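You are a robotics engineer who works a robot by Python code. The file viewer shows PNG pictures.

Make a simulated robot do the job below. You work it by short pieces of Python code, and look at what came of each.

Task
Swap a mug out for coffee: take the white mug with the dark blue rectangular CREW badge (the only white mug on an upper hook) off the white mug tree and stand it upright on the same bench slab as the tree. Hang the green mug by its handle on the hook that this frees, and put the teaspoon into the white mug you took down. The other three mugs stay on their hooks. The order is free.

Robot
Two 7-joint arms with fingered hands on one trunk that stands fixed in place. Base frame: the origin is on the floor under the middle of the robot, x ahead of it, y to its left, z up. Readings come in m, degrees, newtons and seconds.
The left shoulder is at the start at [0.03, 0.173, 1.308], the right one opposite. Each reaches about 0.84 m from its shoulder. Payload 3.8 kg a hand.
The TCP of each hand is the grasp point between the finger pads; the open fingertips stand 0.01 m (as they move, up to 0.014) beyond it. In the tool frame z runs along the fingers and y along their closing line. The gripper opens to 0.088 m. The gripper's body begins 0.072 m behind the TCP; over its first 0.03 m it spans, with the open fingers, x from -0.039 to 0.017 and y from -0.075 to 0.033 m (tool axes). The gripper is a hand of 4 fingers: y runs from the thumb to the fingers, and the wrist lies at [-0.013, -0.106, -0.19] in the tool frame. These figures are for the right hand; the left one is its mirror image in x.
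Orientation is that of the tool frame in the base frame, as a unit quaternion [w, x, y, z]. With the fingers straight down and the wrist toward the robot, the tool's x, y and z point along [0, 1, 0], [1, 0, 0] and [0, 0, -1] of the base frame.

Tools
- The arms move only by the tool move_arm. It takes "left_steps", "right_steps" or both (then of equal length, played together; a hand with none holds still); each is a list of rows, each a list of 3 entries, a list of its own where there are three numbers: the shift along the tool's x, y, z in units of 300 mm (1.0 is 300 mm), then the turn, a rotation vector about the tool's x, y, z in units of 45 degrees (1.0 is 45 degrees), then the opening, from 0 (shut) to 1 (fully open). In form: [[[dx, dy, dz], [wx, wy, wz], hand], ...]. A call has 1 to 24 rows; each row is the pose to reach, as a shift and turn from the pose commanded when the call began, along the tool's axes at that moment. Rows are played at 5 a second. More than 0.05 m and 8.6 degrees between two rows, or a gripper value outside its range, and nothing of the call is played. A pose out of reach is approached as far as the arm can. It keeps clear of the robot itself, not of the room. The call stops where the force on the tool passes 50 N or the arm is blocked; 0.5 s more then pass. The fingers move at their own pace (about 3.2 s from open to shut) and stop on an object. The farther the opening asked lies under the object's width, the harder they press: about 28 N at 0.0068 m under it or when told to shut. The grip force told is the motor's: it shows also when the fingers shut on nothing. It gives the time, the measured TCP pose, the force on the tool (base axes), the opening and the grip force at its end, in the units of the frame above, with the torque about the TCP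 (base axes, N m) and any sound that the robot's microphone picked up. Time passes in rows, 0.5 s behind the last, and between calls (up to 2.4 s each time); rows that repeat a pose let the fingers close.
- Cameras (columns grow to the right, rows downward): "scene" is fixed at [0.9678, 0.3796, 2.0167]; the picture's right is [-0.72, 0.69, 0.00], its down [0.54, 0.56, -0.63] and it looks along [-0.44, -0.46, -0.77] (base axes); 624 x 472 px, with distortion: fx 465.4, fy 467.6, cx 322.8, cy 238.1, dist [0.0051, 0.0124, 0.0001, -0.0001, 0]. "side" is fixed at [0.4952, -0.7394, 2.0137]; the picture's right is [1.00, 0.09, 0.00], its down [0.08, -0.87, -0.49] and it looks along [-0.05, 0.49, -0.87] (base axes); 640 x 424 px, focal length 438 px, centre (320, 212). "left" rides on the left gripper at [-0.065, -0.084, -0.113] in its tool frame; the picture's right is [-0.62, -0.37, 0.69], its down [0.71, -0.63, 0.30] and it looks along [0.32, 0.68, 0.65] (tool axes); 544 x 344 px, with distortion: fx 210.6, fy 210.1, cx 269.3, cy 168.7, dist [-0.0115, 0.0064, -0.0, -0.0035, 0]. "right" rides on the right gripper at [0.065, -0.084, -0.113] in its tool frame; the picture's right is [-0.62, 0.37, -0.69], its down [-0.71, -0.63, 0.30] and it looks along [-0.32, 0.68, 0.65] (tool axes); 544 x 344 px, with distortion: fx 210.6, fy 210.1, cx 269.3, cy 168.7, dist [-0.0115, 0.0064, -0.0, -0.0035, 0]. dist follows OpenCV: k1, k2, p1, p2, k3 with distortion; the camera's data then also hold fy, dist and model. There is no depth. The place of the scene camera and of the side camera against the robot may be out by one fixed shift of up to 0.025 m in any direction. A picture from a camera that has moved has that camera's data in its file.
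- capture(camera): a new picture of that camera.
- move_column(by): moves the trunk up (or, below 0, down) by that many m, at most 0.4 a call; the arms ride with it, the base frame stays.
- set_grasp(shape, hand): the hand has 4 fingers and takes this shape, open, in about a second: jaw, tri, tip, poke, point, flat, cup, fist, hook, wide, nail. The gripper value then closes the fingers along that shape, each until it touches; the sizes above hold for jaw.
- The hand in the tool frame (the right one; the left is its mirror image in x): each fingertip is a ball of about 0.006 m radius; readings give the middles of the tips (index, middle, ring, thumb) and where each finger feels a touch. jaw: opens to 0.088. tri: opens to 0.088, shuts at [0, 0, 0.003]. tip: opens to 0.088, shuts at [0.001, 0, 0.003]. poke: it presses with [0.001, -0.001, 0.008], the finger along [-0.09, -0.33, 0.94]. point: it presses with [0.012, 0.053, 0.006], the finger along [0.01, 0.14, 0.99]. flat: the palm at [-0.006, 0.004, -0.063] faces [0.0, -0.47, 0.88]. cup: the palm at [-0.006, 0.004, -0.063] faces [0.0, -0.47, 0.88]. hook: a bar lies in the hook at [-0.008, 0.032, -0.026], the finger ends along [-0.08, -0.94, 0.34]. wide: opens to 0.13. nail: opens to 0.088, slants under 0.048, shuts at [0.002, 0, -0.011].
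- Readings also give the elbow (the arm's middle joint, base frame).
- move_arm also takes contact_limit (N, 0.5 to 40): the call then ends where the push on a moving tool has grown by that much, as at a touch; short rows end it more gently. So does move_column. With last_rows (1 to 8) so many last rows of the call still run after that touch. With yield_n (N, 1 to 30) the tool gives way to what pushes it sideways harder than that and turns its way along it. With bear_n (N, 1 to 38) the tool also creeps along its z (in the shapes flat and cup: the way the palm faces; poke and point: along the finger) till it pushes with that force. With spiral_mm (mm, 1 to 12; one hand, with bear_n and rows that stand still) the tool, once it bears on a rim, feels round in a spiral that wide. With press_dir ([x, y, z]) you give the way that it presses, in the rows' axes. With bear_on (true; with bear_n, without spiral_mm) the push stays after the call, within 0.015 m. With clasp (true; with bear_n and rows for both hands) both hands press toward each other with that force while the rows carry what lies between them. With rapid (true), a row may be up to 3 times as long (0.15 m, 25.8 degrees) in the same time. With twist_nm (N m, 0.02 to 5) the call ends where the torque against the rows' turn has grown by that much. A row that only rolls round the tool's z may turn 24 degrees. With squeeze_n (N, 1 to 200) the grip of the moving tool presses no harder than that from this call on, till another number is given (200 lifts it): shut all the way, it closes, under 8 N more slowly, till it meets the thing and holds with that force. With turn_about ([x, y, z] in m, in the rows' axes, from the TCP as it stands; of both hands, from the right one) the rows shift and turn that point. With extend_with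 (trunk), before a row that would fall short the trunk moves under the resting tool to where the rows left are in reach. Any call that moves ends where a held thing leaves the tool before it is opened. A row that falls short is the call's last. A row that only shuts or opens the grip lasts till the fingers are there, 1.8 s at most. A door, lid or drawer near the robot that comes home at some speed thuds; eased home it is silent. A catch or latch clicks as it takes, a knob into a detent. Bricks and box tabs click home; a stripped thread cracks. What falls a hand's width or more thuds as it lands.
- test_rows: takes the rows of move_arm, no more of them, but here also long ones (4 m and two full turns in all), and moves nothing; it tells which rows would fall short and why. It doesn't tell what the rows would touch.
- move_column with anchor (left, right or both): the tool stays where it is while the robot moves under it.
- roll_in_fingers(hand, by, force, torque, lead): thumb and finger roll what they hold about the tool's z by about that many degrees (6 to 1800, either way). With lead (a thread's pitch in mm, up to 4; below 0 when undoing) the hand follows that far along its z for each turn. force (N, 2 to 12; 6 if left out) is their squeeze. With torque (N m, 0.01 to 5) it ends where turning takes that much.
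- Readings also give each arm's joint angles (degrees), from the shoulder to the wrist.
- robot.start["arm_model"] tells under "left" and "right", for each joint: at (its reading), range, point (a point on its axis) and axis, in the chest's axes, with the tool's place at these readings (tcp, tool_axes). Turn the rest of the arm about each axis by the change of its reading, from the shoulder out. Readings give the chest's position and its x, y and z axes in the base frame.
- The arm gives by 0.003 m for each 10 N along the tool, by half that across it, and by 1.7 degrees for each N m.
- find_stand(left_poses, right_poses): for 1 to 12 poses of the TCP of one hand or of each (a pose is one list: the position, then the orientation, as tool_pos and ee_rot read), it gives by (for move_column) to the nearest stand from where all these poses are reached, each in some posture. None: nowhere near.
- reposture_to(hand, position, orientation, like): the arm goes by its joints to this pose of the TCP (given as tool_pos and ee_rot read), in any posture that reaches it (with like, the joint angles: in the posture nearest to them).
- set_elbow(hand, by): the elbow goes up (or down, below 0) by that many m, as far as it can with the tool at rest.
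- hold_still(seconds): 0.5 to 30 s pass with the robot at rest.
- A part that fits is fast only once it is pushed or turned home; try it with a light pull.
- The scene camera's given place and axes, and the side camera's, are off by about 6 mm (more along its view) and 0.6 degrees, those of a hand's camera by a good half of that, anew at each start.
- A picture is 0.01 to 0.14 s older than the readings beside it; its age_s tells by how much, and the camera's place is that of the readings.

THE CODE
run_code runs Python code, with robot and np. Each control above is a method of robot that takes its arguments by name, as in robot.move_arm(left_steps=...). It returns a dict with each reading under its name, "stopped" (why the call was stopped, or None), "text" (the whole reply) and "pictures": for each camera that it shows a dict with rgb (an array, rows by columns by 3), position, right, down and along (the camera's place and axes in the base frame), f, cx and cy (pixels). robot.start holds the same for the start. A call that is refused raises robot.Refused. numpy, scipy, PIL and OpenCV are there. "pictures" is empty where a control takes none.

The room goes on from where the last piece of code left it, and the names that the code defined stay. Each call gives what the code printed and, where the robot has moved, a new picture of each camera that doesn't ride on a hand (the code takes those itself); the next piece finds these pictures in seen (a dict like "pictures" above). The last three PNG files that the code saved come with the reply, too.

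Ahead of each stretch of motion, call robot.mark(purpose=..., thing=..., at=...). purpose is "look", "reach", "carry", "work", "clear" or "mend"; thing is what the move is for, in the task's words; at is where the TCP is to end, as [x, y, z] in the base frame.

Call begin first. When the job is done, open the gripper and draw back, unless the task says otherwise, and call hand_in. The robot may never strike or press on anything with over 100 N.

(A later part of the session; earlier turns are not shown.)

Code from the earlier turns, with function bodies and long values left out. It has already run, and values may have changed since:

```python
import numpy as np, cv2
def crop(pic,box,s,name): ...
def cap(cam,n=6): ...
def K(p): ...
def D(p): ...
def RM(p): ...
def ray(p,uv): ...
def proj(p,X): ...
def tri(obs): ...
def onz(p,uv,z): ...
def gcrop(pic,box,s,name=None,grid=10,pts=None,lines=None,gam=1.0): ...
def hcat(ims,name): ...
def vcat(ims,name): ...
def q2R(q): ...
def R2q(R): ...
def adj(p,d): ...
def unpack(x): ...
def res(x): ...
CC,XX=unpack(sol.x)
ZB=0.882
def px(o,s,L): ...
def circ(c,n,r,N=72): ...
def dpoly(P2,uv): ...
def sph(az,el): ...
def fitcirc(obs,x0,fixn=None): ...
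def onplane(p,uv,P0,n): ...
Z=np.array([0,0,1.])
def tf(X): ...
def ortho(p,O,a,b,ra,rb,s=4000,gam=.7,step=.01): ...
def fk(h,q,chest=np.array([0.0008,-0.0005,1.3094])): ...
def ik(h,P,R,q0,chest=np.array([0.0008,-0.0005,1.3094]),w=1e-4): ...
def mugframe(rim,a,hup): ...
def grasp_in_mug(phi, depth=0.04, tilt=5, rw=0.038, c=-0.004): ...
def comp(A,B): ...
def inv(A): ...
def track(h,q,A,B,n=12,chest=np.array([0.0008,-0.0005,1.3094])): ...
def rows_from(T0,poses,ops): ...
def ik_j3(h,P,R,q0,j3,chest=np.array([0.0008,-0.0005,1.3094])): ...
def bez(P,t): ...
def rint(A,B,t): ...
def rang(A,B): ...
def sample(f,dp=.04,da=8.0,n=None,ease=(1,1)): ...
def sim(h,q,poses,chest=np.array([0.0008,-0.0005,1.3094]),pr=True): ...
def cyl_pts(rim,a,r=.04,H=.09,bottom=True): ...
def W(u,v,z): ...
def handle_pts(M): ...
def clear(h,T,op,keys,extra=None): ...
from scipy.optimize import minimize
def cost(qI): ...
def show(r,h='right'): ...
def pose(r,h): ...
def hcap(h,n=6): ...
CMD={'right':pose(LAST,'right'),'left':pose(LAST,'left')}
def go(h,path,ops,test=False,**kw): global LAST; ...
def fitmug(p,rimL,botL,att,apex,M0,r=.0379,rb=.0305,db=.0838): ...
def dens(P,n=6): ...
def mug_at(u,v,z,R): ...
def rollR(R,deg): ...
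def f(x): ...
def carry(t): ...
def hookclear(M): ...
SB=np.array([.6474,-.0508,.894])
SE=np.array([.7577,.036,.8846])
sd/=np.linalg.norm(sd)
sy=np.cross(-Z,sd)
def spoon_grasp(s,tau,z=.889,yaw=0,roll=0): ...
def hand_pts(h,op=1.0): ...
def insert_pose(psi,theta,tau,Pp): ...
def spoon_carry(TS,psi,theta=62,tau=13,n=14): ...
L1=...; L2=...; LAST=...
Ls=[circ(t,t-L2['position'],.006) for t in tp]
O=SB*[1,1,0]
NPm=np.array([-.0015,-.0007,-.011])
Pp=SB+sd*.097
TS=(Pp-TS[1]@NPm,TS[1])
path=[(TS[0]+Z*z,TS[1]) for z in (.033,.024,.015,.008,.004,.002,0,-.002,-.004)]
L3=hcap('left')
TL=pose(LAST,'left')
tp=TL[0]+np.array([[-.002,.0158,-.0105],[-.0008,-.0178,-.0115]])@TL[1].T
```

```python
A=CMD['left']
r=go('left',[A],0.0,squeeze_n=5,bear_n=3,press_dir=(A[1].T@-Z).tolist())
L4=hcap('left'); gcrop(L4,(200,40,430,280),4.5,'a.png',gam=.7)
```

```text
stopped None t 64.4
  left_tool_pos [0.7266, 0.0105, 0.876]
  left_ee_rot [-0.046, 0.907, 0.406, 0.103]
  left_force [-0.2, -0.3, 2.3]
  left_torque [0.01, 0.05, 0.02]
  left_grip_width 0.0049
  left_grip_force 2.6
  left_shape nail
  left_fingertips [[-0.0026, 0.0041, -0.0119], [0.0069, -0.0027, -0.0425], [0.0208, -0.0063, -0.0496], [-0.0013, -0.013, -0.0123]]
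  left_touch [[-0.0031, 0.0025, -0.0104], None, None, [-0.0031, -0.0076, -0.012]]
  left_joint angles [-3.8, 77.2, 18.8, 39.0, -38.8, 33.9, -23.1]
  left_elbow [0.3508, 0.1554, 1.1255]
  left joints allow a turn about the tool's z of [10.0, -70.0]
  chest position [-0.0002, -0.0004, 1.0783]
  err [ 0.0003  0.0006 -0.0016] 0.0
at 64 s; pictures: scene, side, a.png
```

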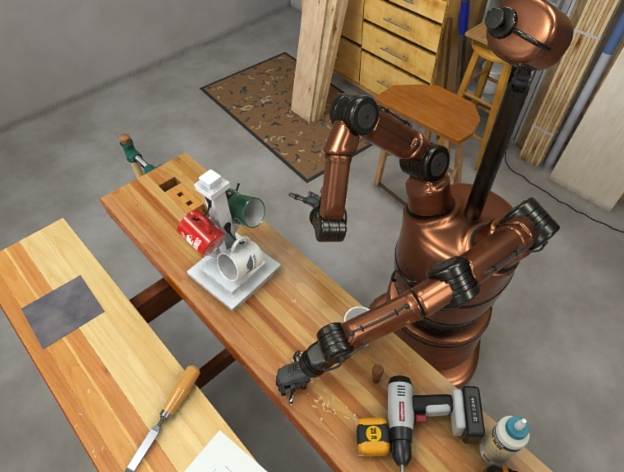

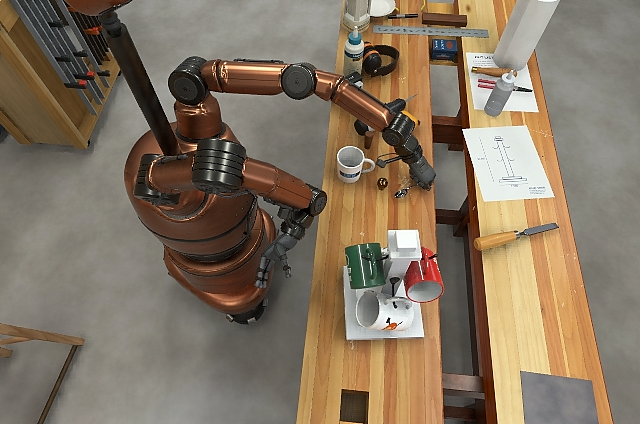

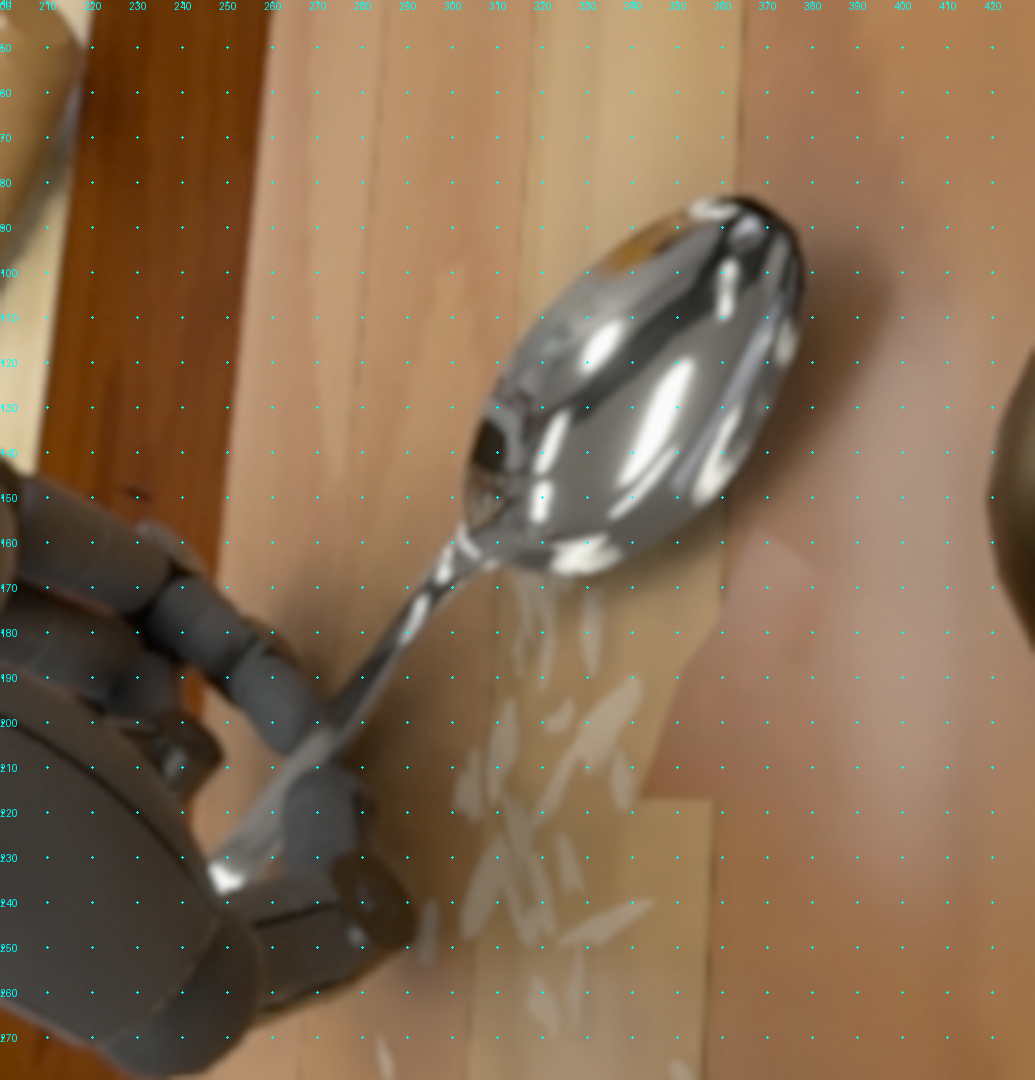

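```python
CMD['left']=A=pose(LAST,'left')
robot.mark(purpose='carry',thing='teaspoon',at=[.535,.026,.99])
path=[(A[0]+Z*z,A[1]) for z in (.003,.008,.016,.024,.032)]
r=go('left',path,0.0)
L5=hcap('left'); gcrop(L5,(200,40,430,280),4.5,'a.png',gam=.7)
S18={c:hcap(c,3) for c in ['scene','side']}
hcat([gcrop(S18['scene'],(260,335,335,410),9,gam=.7),gcrop(S18['side'],(375,140,455,215),9,gam=.7)],'b.png')
```

```text
stopped stopped in row 5 (left hand): the held thing left the tool; the commanded pose is now the measured one t 66.1
  left_tool_pos [0.7257, 0.0094, 0.9074]
  left_ee_rot [-0.046, 0.907, 0.406, 0.103]
  left_force [0.3, -0.1, 0.3]
  left_torque [-0.02, 0.03, -0.03]
  left_grip_width 0.0
  left_grip_force 4.7
  left_shape nail
  left_fingertips [[-0.0044, 0.0006, -0.011], [0.0075, -0.0031, -0.0453], [0.0209, -0.0048, -0.0509], [-0.0025, -0.0086, -0.0117]]
  left_joint angles [-4.8, 74.3, 19.1, 39.2, -38.1, 36.8, -23.1]
  left_elbow [0.3482, 0.1565, 1.141]
  left joints allow a turn about the tool's z of [10.0, -70.0]
  chest position [-0.0001, -0.0004, 1.0783]
  stopped in row 5 (left hand) the held thing left the tool; the commanded pose is now the measured one
  err [-0.0009 -0.0011 -0.0006] 0.0
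at 67 s; pictures: scene, side, a.png, b.png
```

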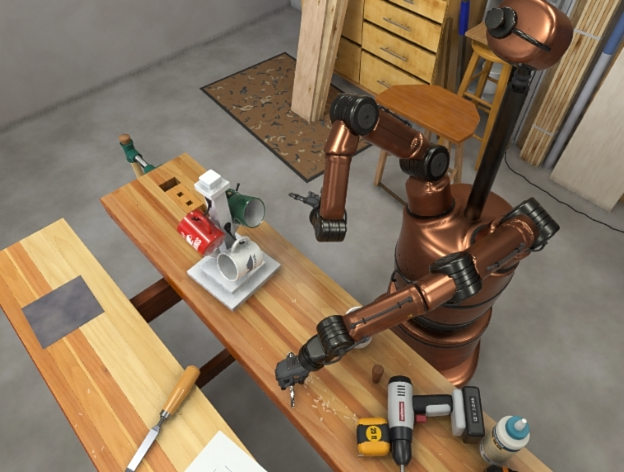

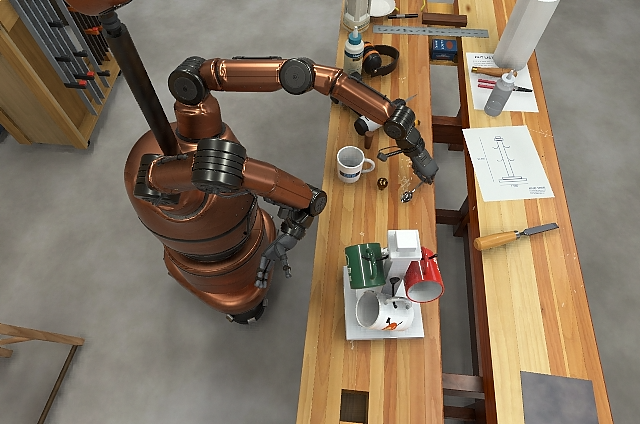

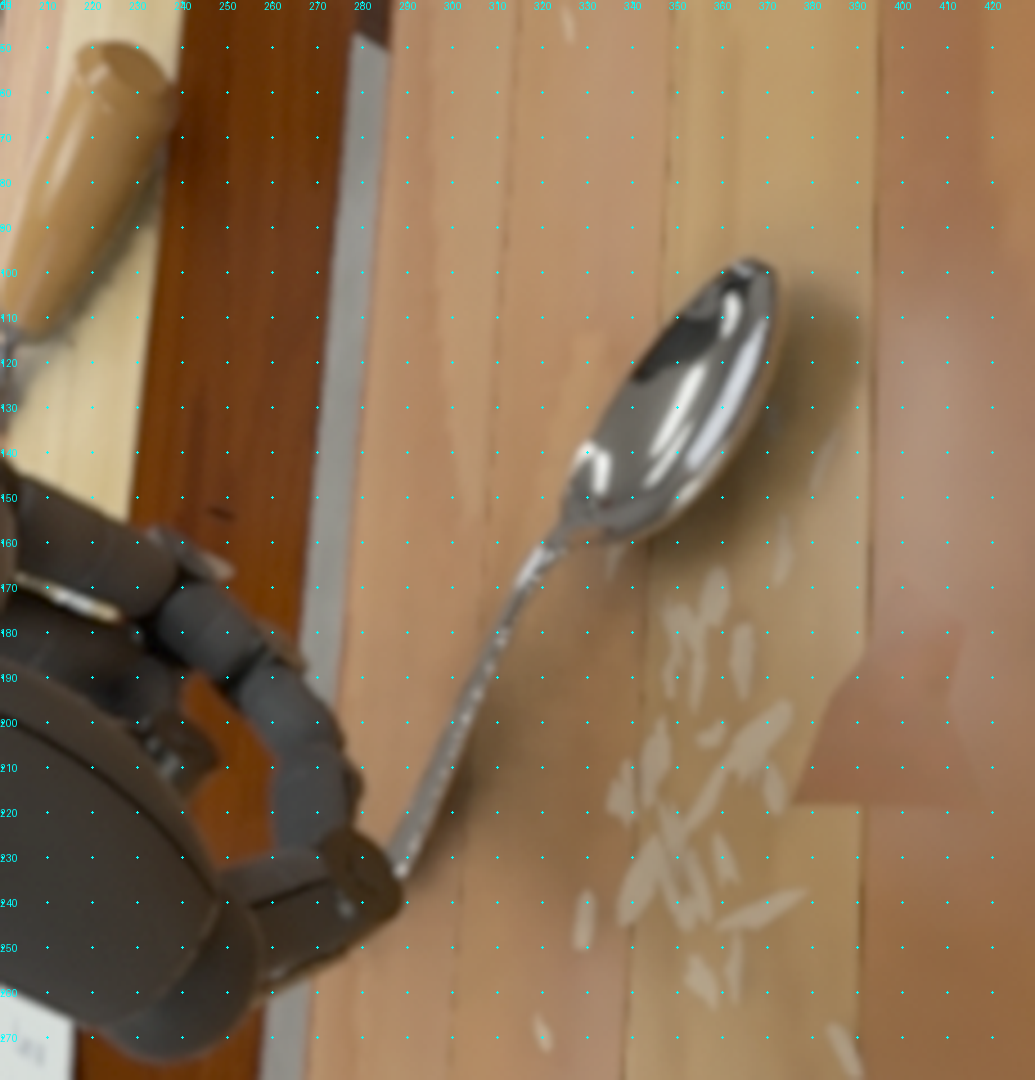

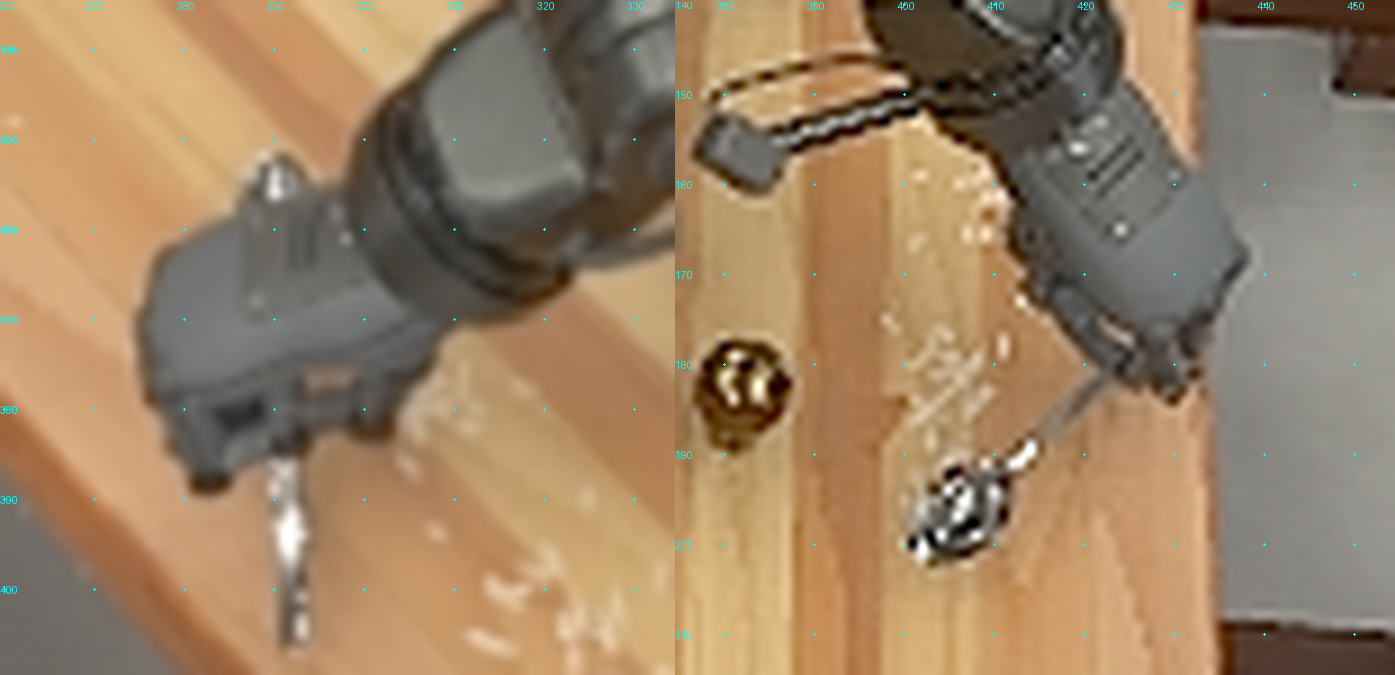

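```python
def orth_arr(p,O,a,b,ra,rb,s):
    A_,B_=np.meshgrid(np.arange(ra[0],ra[1],1/s),np.arange(rb[0],rb[1],1/s))
    X=np.array(O)+A_.reshape(-1,1)*a+B_.reshape(-1,1)*b
    Xc=(X-p['position'])@RM(p).T; x=Xc[:,0]/Xc[:,2]; y=Xc[:,1]/Xc[:,2]; k=D(p); r2=x*x+y*y; g=1+k[0]*r2+k[1]*r2**2
    xd=x*g+2*k[2]*x*y+k[3]*(r2+2*x*x); yd=y*g+k[2]*(r2+2*y*y)+2*k[3]*x*y
    u=(xd*p['f']+p['cx']).reshape(A_.shape).astype(np.float32); v=(yd*p.get('fy',p['f'])+p['cy']).reshape(A_.shape).astype(np.float32)
    return cv2.remap(np.asarray(p['rgb']).astype(np.float32),u,v,cv2.INTER_CUBIC)
def hp(im): g=im[...,2]; return cv2.GaussianBlur(g,(0,0),1.2)-cv2.GaussianBlur(g,(0,0),8)
def shifted(p,d): q=dict(p); q['position']=p['position']+d; return q
def reg(p,ref,ra=(.05,.14),rb=(-.065,-.016)):
    R0=hp(orth_arr(ref,O+Z*ZB,sd,sy,ra,rb,2000))
    def c(d):
        I=hp(orth_arr(shifted(p,d/1000),O+Z*ZB,sd,sy,ra,rb,2000)); return -np.corrcoef(I.ravel(),R0.ravel())[0,1]
    s=minimize(c,np.zeros(3),method='Nelder-Mead',options=dict(initial_simplex=np.vstack([np.zeros(3),np.eye(3)*1.5]),xatol=.02)); print(np.round(s.x,2),s.fun); return shifted(p,s.x/1000)
L2r=reg(L2,L3); L4r=reg(L4,L3); L5r=reg(L5,L3)
def sf(X): X=X-O; return np.round([X@sd,X@sy,X[2]-ZB],4)
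# centre line of the handle in L2 and L3
c2=np.array(px((220,90),5.5,[(715,385),(680,412),(635,455),(585,518),(530,585),(480,652),(430,710),(385,748)]))
c3=px((200,40),4.5,[(455,530),(425,560),(395,605),(362,660),(330,712),(300,765),(268,820),(235,862)])
for uv in c3:
    zs=np.arange(.88,.905,.0002); e=[dpoly(c2,proj(L2r,onz(L3,uv,z))[0]) for z in zs]; print(sf(onz(L3,uv,zs[np.argmin(e)])),round(min(e),2))
X,e=tri([(L2r,px((220,90),5.5,[(1055,75)])[0]),(L3,px((200,40),4.5,[(760,196)])[0])]); print('bowl tip',sf(X),e)
vcat([ortho(L5r,O+Z*.889,sd,sy,(-.01,.15),(-.025,.035),s=7000),ortho(S18['side'],O+Z*.889,sd,sy,(-.01,.15),(-.025,.035),s=7000),ortho(S18['scene'],O+Z*.889,sd,sy,(-.01,.15),(-.025,.035),s=7000)],'a.png')
hcat([gcrop(L3,(235,170,305,255),8,gam=.55),gcrop(L4,(235,170,305,255),8,gam=.55),gcrop(L5,(235,170,305,255),8,gam=.55)],'b.png')
```

```text
[ 0.64  0.33 -0.27] -0.796658926968249
[ 2.03  0.77 -0.53] -0.7680699662982946
[ 0.24 -0.22 -1.99] -0.8170527129384604
[ 0.0492 -0.0011  0.0152] 0.02
[ 0.055  -0.0006  0.0152] 0.02
[0.0646 0.0007 0.0124] 0.01
[ 0.0752 -0.      0.0108] 0.02
[ 0.0869 -0.0003  0.0088] 0.03
[ 0.0994 -0.0013  0.0068] 0.0
[ 0.1162 -0.0013  0.003 ] 0.01
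[ 1.337e-01  1.000e-04 -4.000e-04] 0.01
bowl tip [ 0.0044 -0.0004  0.0129] [array([ 0., -0.]), array([-0.,  0.])]
at 67 s; pictures: a.png, b.png
```

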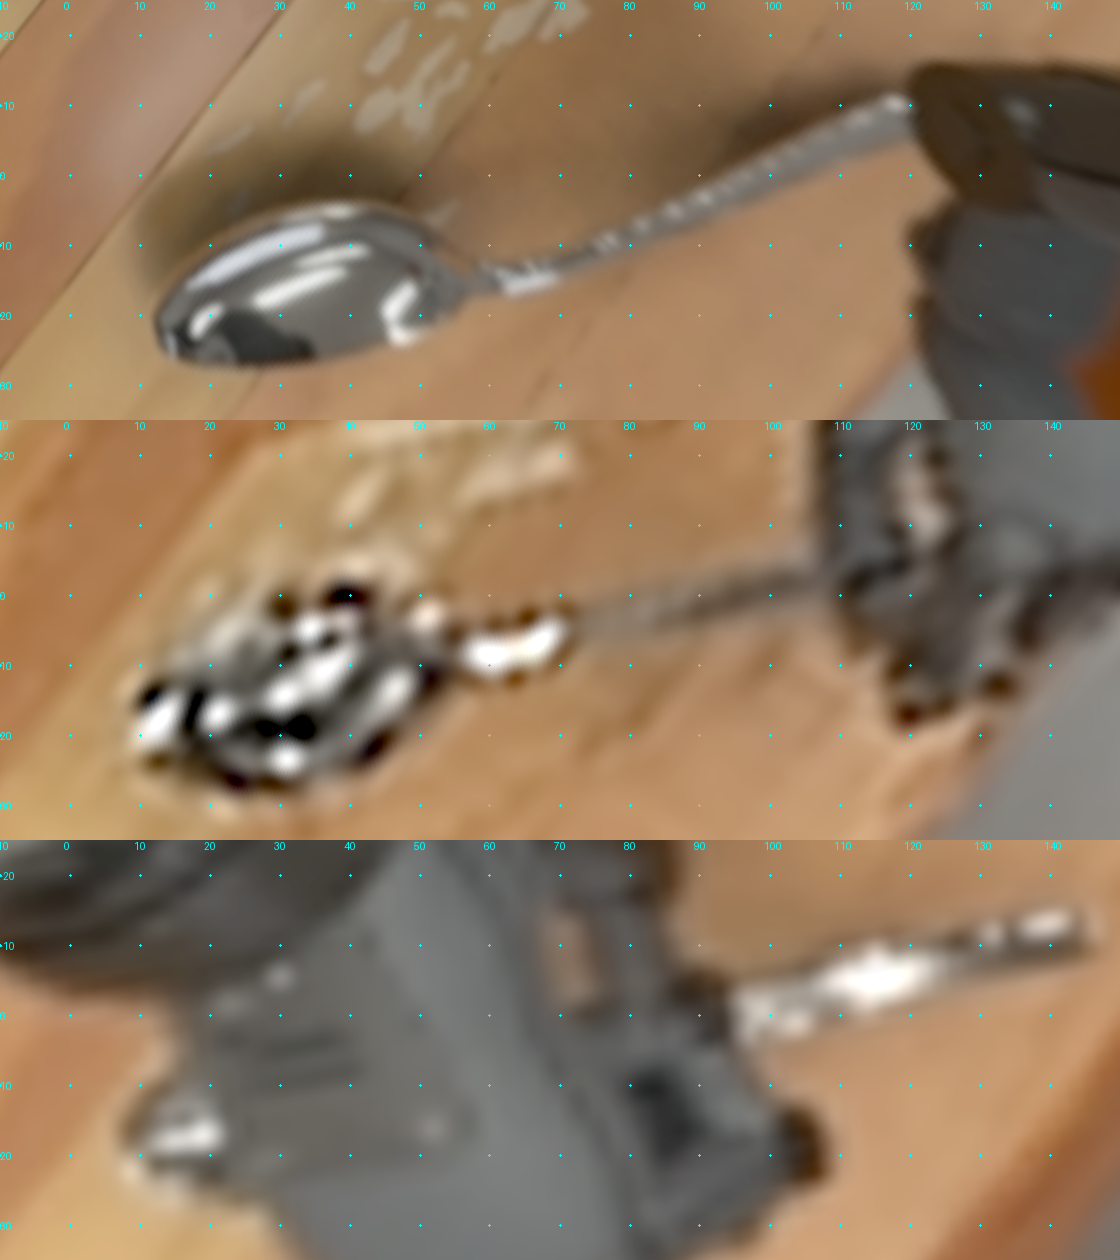

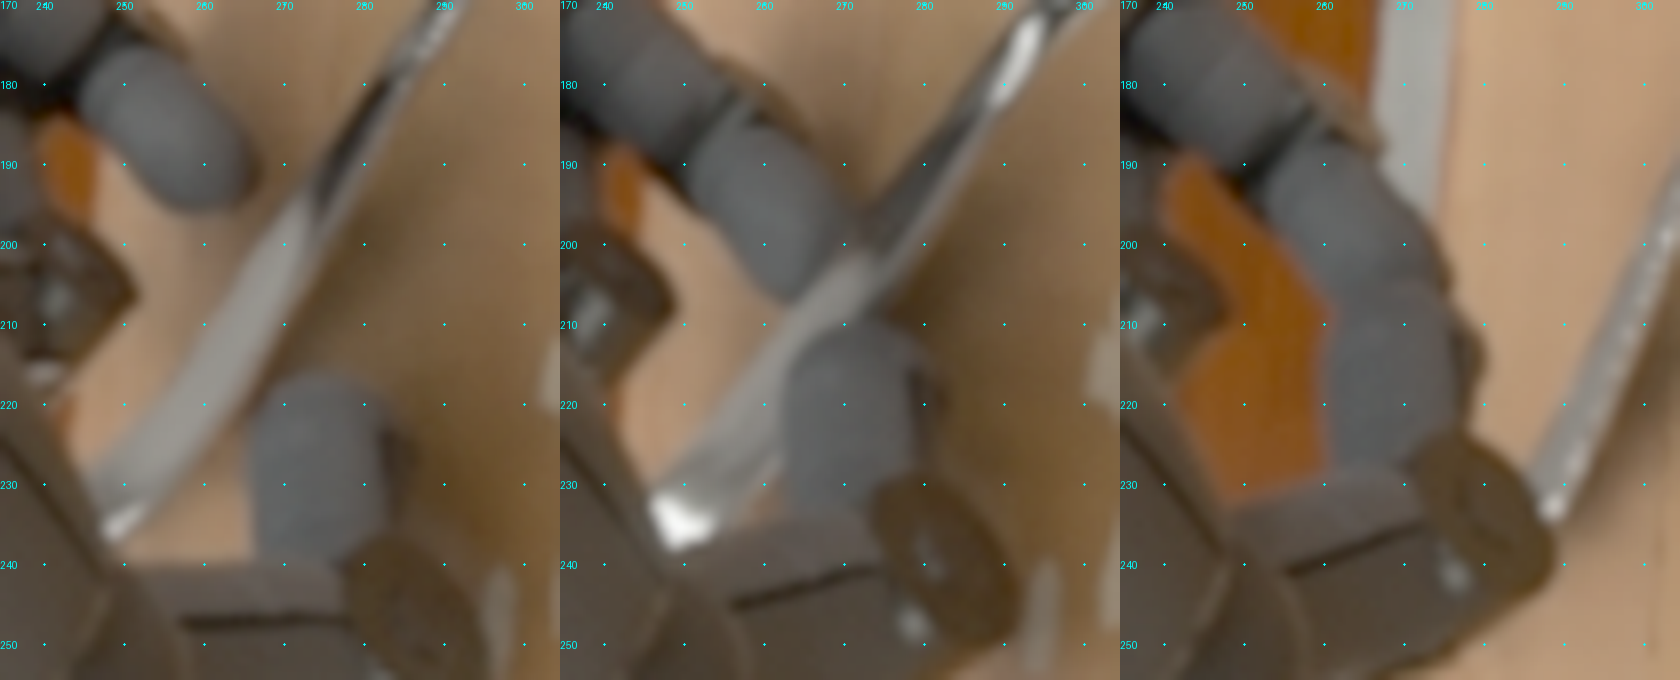

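```python
hs=onz(L5r,px((200,40),4.5,[(474,695)])[0],ZB+.0093); print(sf(hs))
for uv,hh in [((758,262),.0129),((552,545),.0152),((497,645),.0112),((452,750),.0078),((425,812),.0055)]: print(sf(onz(L5r,px((200,40),4.5,[uv])[0],ZB+hh)))
Pp=O+sd*.0885+sy*.001+Z*.8888
R2=spoon_grasp(.09,3,yaw=14)[1]
T2=(Pp-R2@np.array([0,0,.003]),R2)
q,e1,e2=ik('left',*T2,np.array(LAST['left_joint angles']),chest=np.array(LAST['chest position'])); print(np.round(q),e1,e2)
CMD['left']=A=pose(LAST,'left'); U2=(T2[0]+Z*.036,R2)
path=[(A[0]+(U2[0]-A[0])*t,rint(A[1],R2,t)) for t in (.3,.7,1)]
r=go('left',path+[T2],0,test=True)
if 'every row is in reach' in r['text']:
    robot.mark(purpose='mend',thing='teaspoon',at=T2[0].tolist())
    r=go('left',path,[.08,.16,.24],squeeze_n=12)
    LAST=robot.set_grasp(shape='tri',hand='left'); show(LAST,'left')
    L6=hcap('left'); gcrop(L6,(150,40,430,320),4,'a.png',gam=.7,pts=[Pp+Z*.002])
```

```text
[0.0851 0.004  0.0093]
[0.0117 0.0186 0.0129]
[0.0558 0.0094 0.0152]
[0.0752 0.0064 0.0112]
[0.0955 0.0001 0.0078]
[ 0.1089 -0.004   0.0055]
[ -3.  78.  24.  33. -33.  42. -23.] 4.665866503066312e-06 0.0015632442948892017
every row is in reach
left fingertips at the last pose, as now bent (base frame): [[0.716, -0.001, 0.904], [0.718, 0.009, 0.938], [0.725, 0.021, 0.946], [0.71, 0.006, 0.905]]
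stopped None t 69.8
  left_tool_pos [0.7185, 0.0025, 0.929]
  left_ee_rot [-0.012, 0.898, 0.44, 0.023]
  left_force [-0.6, -0.2, 0.3]
  left_torque [-0.02, -0.03, 0.02]
  left_grip_width 0.0205
  left_grip_force 0.0
  left_shape nail
  left_fingertips [[-0.0023, 0.0172, -0.0097], [0.0073, -0.003, -0.0391], [0.0207, -0.0066, -0.0463], [-0.0015, -0.017, -0.011]]
  left_joint angles [-4.4, 75.7, 23.6, 31.7, -32.4, 45.8, -22.8]
  left_elbow [0.3455, 0.1527, 1.1348]
  left joints allow a turn about the tool's z of [0.0, -60.0]
  chest position [-0.0001, -0.0003, 1.0783]
  err [ 0.001  -0.0005  0.0012] 0.08
stopped None t 70.7
  left_tool_pos [0.7185, 0.0023, 0.9291]
  left_ee_rot [-0.012, 0.898, 0.44, 0.023]
  left_force [-0.1, -0.3, 0.2]
  left_torque [-0.02, 0.01, 0.0]
  left_grip_width 0.0801
  left_grip_force 0.1
  left_shape tri
  left_fingertips [[-0.0064, 0.0489, 0.002], [0.0083, 0.0454, 0.0039], [0.0207, -0.0066, -0.0463], [-0.0005, -0.0495, 0.0022]]
  left_joint angles [-4.4, 75.7, 23.6, 31.7, -32.4, 45.8, -22.9]
  left_elbow [0.3472, 0.1481, 1.1363]
  chest position [-0.0001, -0.0004, 1.0783]
at 71 s; pictures: scene, side, a.png
```

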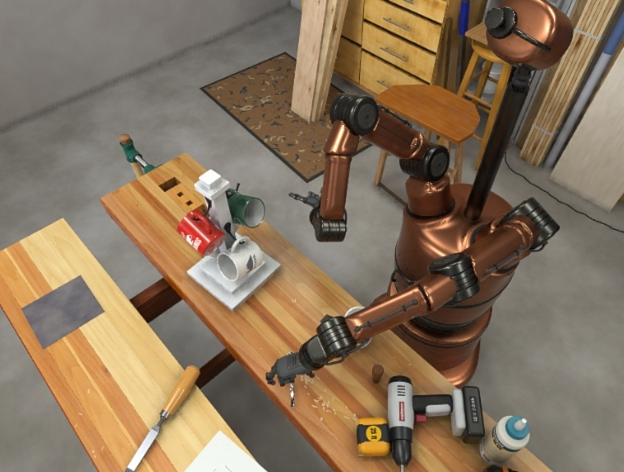

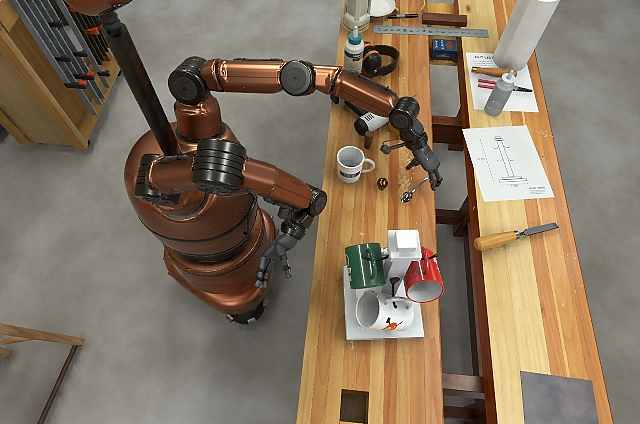

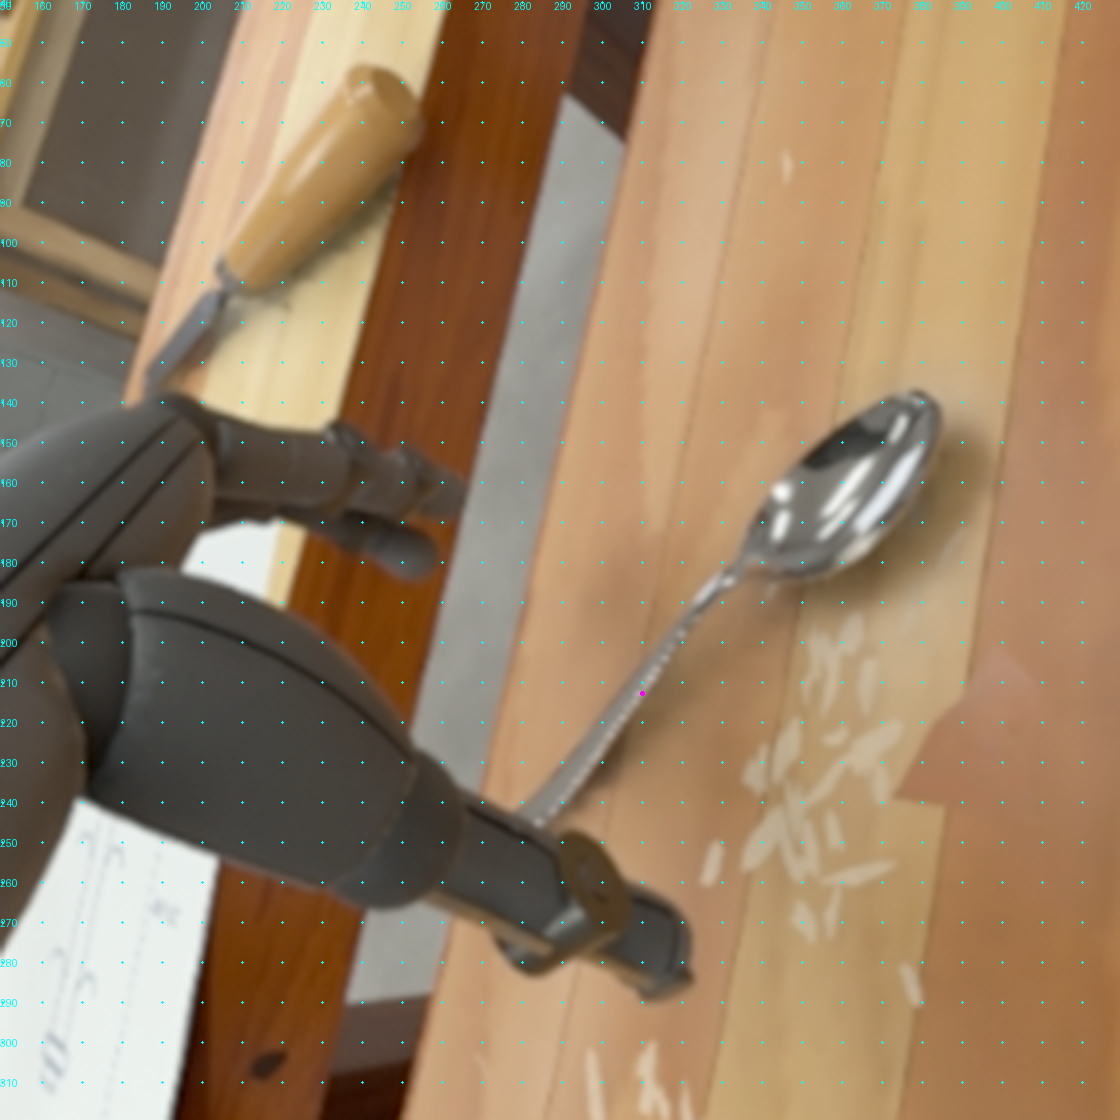

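```python
CMD['left']=A=((pose(LAST,'left')[0]+CMD['left'][0])/2,CMD['left'][1])
Pp=O+sd*.088+sy*.0022+Z*.8892; T2=(Pp-R2@np.array([0,0,.003]),R2)
zs=[.033,.029,.025,.021,.017,.013,.009,.006,.003,.001,0]
r=go('left',[(T2[0]+Z*z,R2) for z in zs],np.interp(range(len(zs)),[0,8],[.85,.25]),contact_limit=3)
L7=hcap('left'); TL=pose(LAST,'left'); tp=TL[0]+np.array(LAST['left_fingertips'])@TL[1].T; print([sf(t) for t in tp])
L7r=reg(L7,L3,ra=(.05,.12),rb=(-.065,-.02)); L6r=reg(L6,L3,ra=(.05,.12),rb=(-.065,-.02))
gcrop(L7,(200,80,380,280),6,'a.png',gam=.6)
```

```text
stopped None t 75.4
  left_tool_pos [0.7175, 0.0029, 0.8919]
  left_ee_rot [-0.012, 0.898, 0.44, 0.023]
  left_force [-0.6, -0.9, 0.1]
  left_torque [0.01, 0.01, 0.01]
  left_grip_width 0.0209
  left_grip_force 0.1
  left_shape tri
  left_fingertips [[-0.0069, 0.0126, 0.0021], [0.0085, 0.014, 0.0019], [0.0207, -0.0055, -0.0475], [-0.0009, -0.01, 0.0008]]
  left_joint angles [-3.3, 78.3, 22.9, 32.9, -32.6, 42.0, -23.1]
  left_elbow [0.3503, 0.1539, 1.1198]
  left joints allow a turn about the tool's z of [0.0, -60.0]
  chest position [-0.0001, -0.0004, 1.0783]
  err [-0.0003  0.0011 -0.0003] 0.08
[array([0.0848, 0.015 , 0.0074]), array([0.1   , 0.0127, 0.0084]), array([ 0.1046, -0.0085,  0.0584]), array([ 0.085 , -0.0083,  0.0091])]
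[ 1.18 -0.25  0.71] -0.8326790218270198
[ 1.09 -0.55 -2.24] -0.7373271207410736
at 75 s; pictures: scene, side, a.png
```

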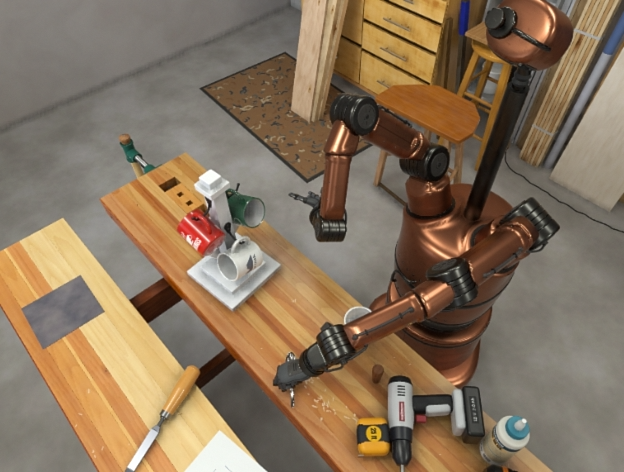

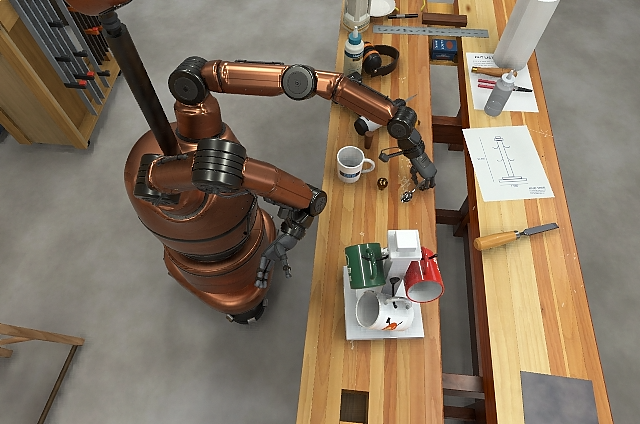

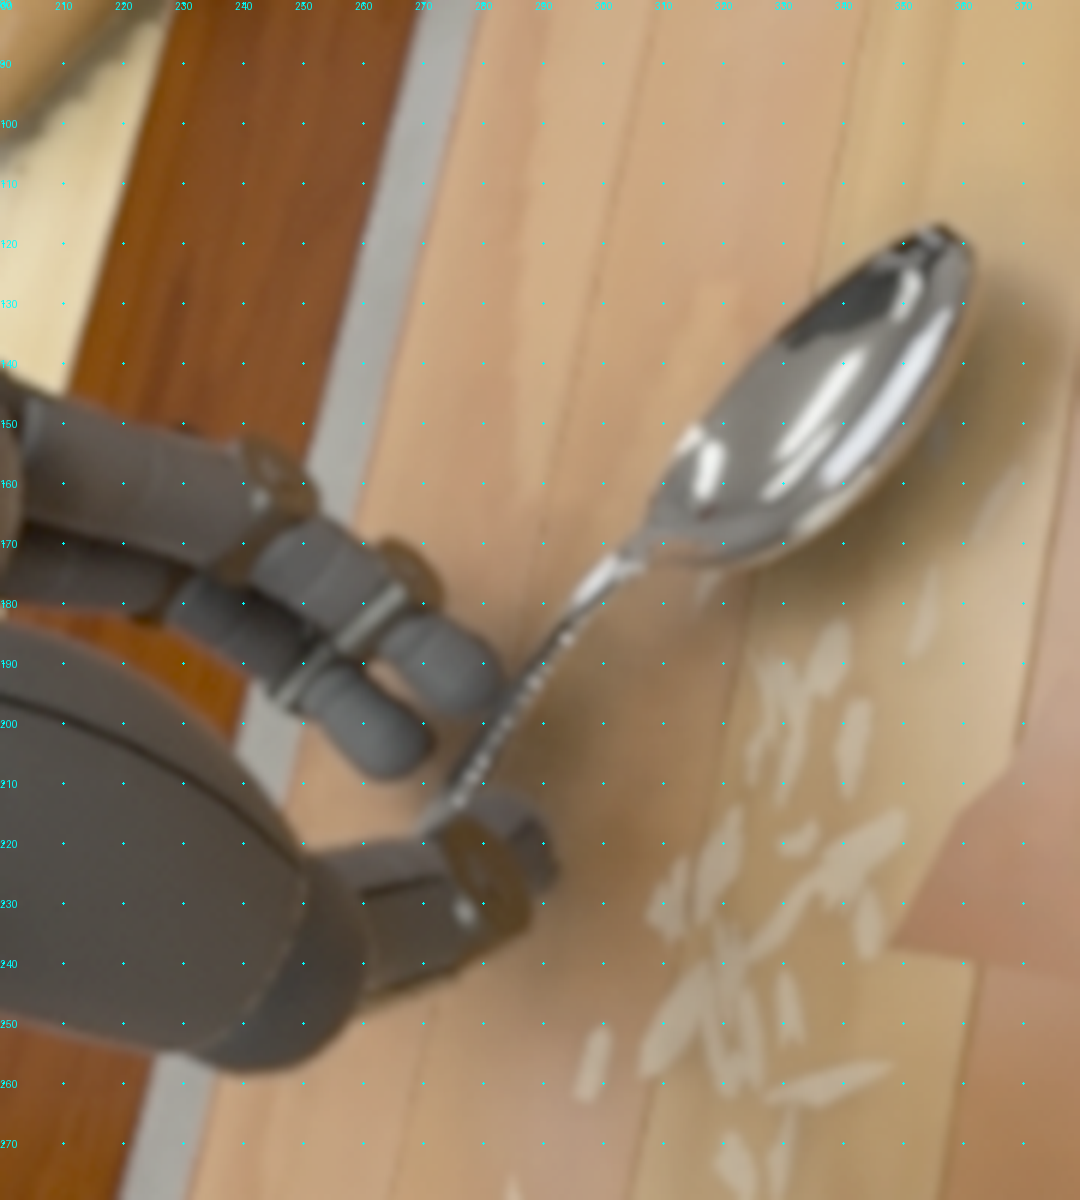

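```python
r=go('left',[CMD['left']],0.0,squeeze_n=12)
L8=hcap('left'); gcrop(L8,(200,80,380,280),6,'a.png',gam=.6)
S19={c:hcap(c,3) for c in ['scene','side']}
hcat([gcrop(S19['scene'],(260,335,335,410),9,gam=.7),gcrop(S19['side'],(375,140,455,215),9,gam=.7)],'b.png')
```

```text
stopped None t 79.2
  left_tool_pos [0.718, 0.0037, 0.8935]
  left_ee_rot [-0.013, 0.898, 0.44, 0.025]
  left_force [-0.1, 0.3, 3.1]
  left_mean force [0.03, -0.04, 0.67]
  left_torque [0.08, 0.02, 0.0]
  left_grip_width 0.0024
  left_grip_force 11.5
  left_shape tri
  left_fingertips [[-0.0084, 0.0037, 0.0032], [0.0077, 0.004, 0.0024], [0.0214, -0.0064, -0.0514], [-0.0005, -0.0064, 0.0026]]
  left_touch [[-0.0067, -0.0002, 0.0019], [0.0082, 0.0016, 0.0034], None, [-0.0014, -0.0044, 0.0033]]
  left_joint angles [-3.3, 78.2, 22.9, 33.0, -32.6, 42.0, -23.1]
  left_elbow [0.3509, 0.1553, 1.1212]
  left joints allow a turn about the tool's z of [0.0, -60.0]
  chest position [-0.0004, -0.0004, 1.0784]
  err [0.0002 0.0019 0.0013] 0.24
at 80 s; pictures: scene, side, a.png, b.png
```

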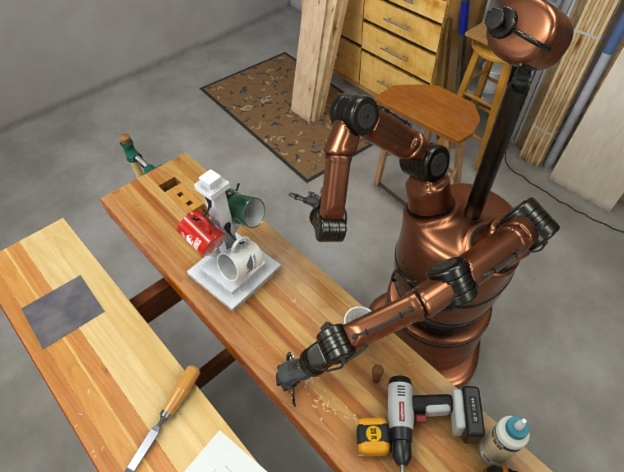

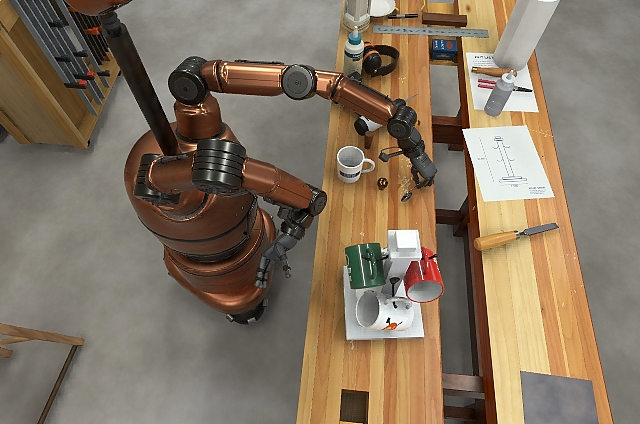

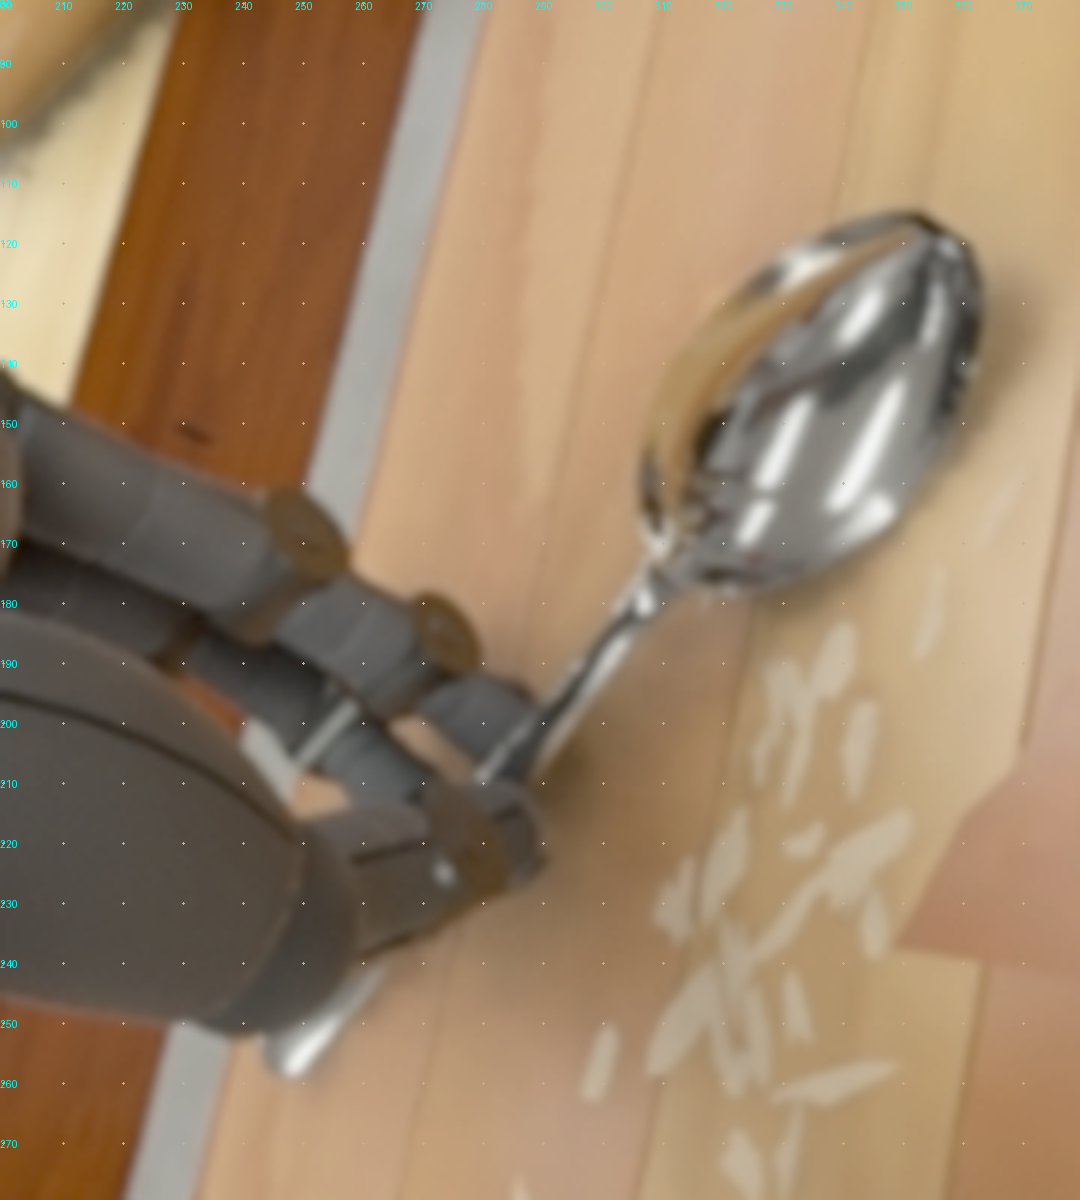

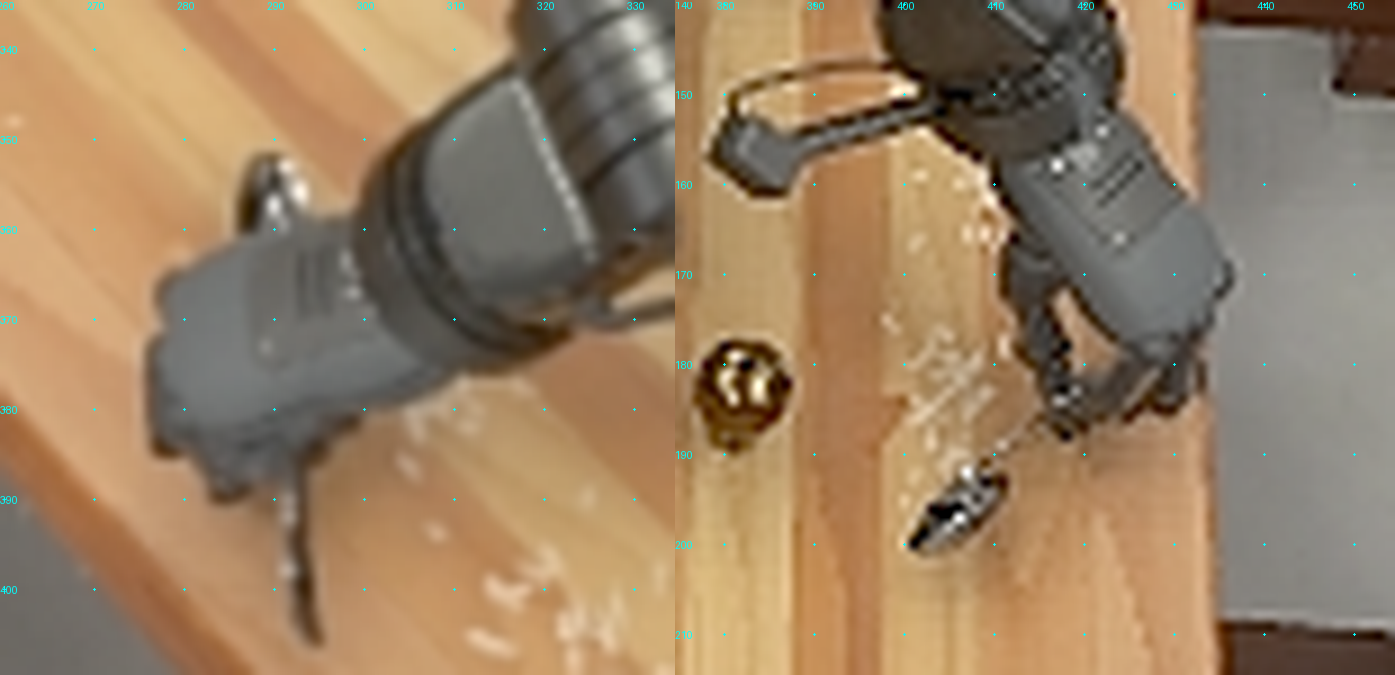

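```python
A=CMD['left']
robot.mark(purpose='carry',thing='teaspoon',at=[.525,.026,.975])
path=[(A[0]+Z*z-np.array([.12*z,0,0]),A[1]) for z in (.003,.008,.016,.024,.032)]
r=go('left',path,0.0)
L9=hcap('left'); gcrop(L9,(200,80,380,280),6,'a.png',gam=.6)
S20={c:hcap(c,3) for c in ['scene','side']}
hcat([gcrop(S20['scene'],(260,335,335,410),9,gam=.7),gcrop(S20['side'],(375,140,455,215),9,gam=.7)],'b.png')
```

```text
stopped stopped in row 5 (left hand): the held thing left the tool; the commanded pose is now the measured one t 80.8
  left_tool_pos [0.7134, 0.0011, 0.9157]
  left_ee_rot [-0.013, 0.898, 0.44, 0.025]
  left_force [1.4, 0.2, 1.1]
  left_torque [0.0, 0.02, 0.0]
  left_grip_width 0.0
  left_grip_force 9.6
  left_shape tri
  left_fingertips [[-0.0068, 0.0025, 0.0032], [0.0074, 0.0015, 0.002], [0.0209, -0.0039, -0.0534], [0.0, -0.0031, 0.0013]]
  left_joint angles [-3.7, 74.7, 22.5, 36.1, -32.4, 42.6, -21.6]
  left_elbow [0.3472, 0.1594, 1.1415]
  left joints allow a turn about the tool's z of [10.0, -70.0]
  chest position [-0.0002, -0.0004, 1.0783]
  stopped in row 5 (left hand) the held thing left the tool; the commanded pose is now the measured one
  err [-0.0006 -0.0007 -0.0085] 0.24
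at 81 s; pictures: scene, side, a.png, b.png
```

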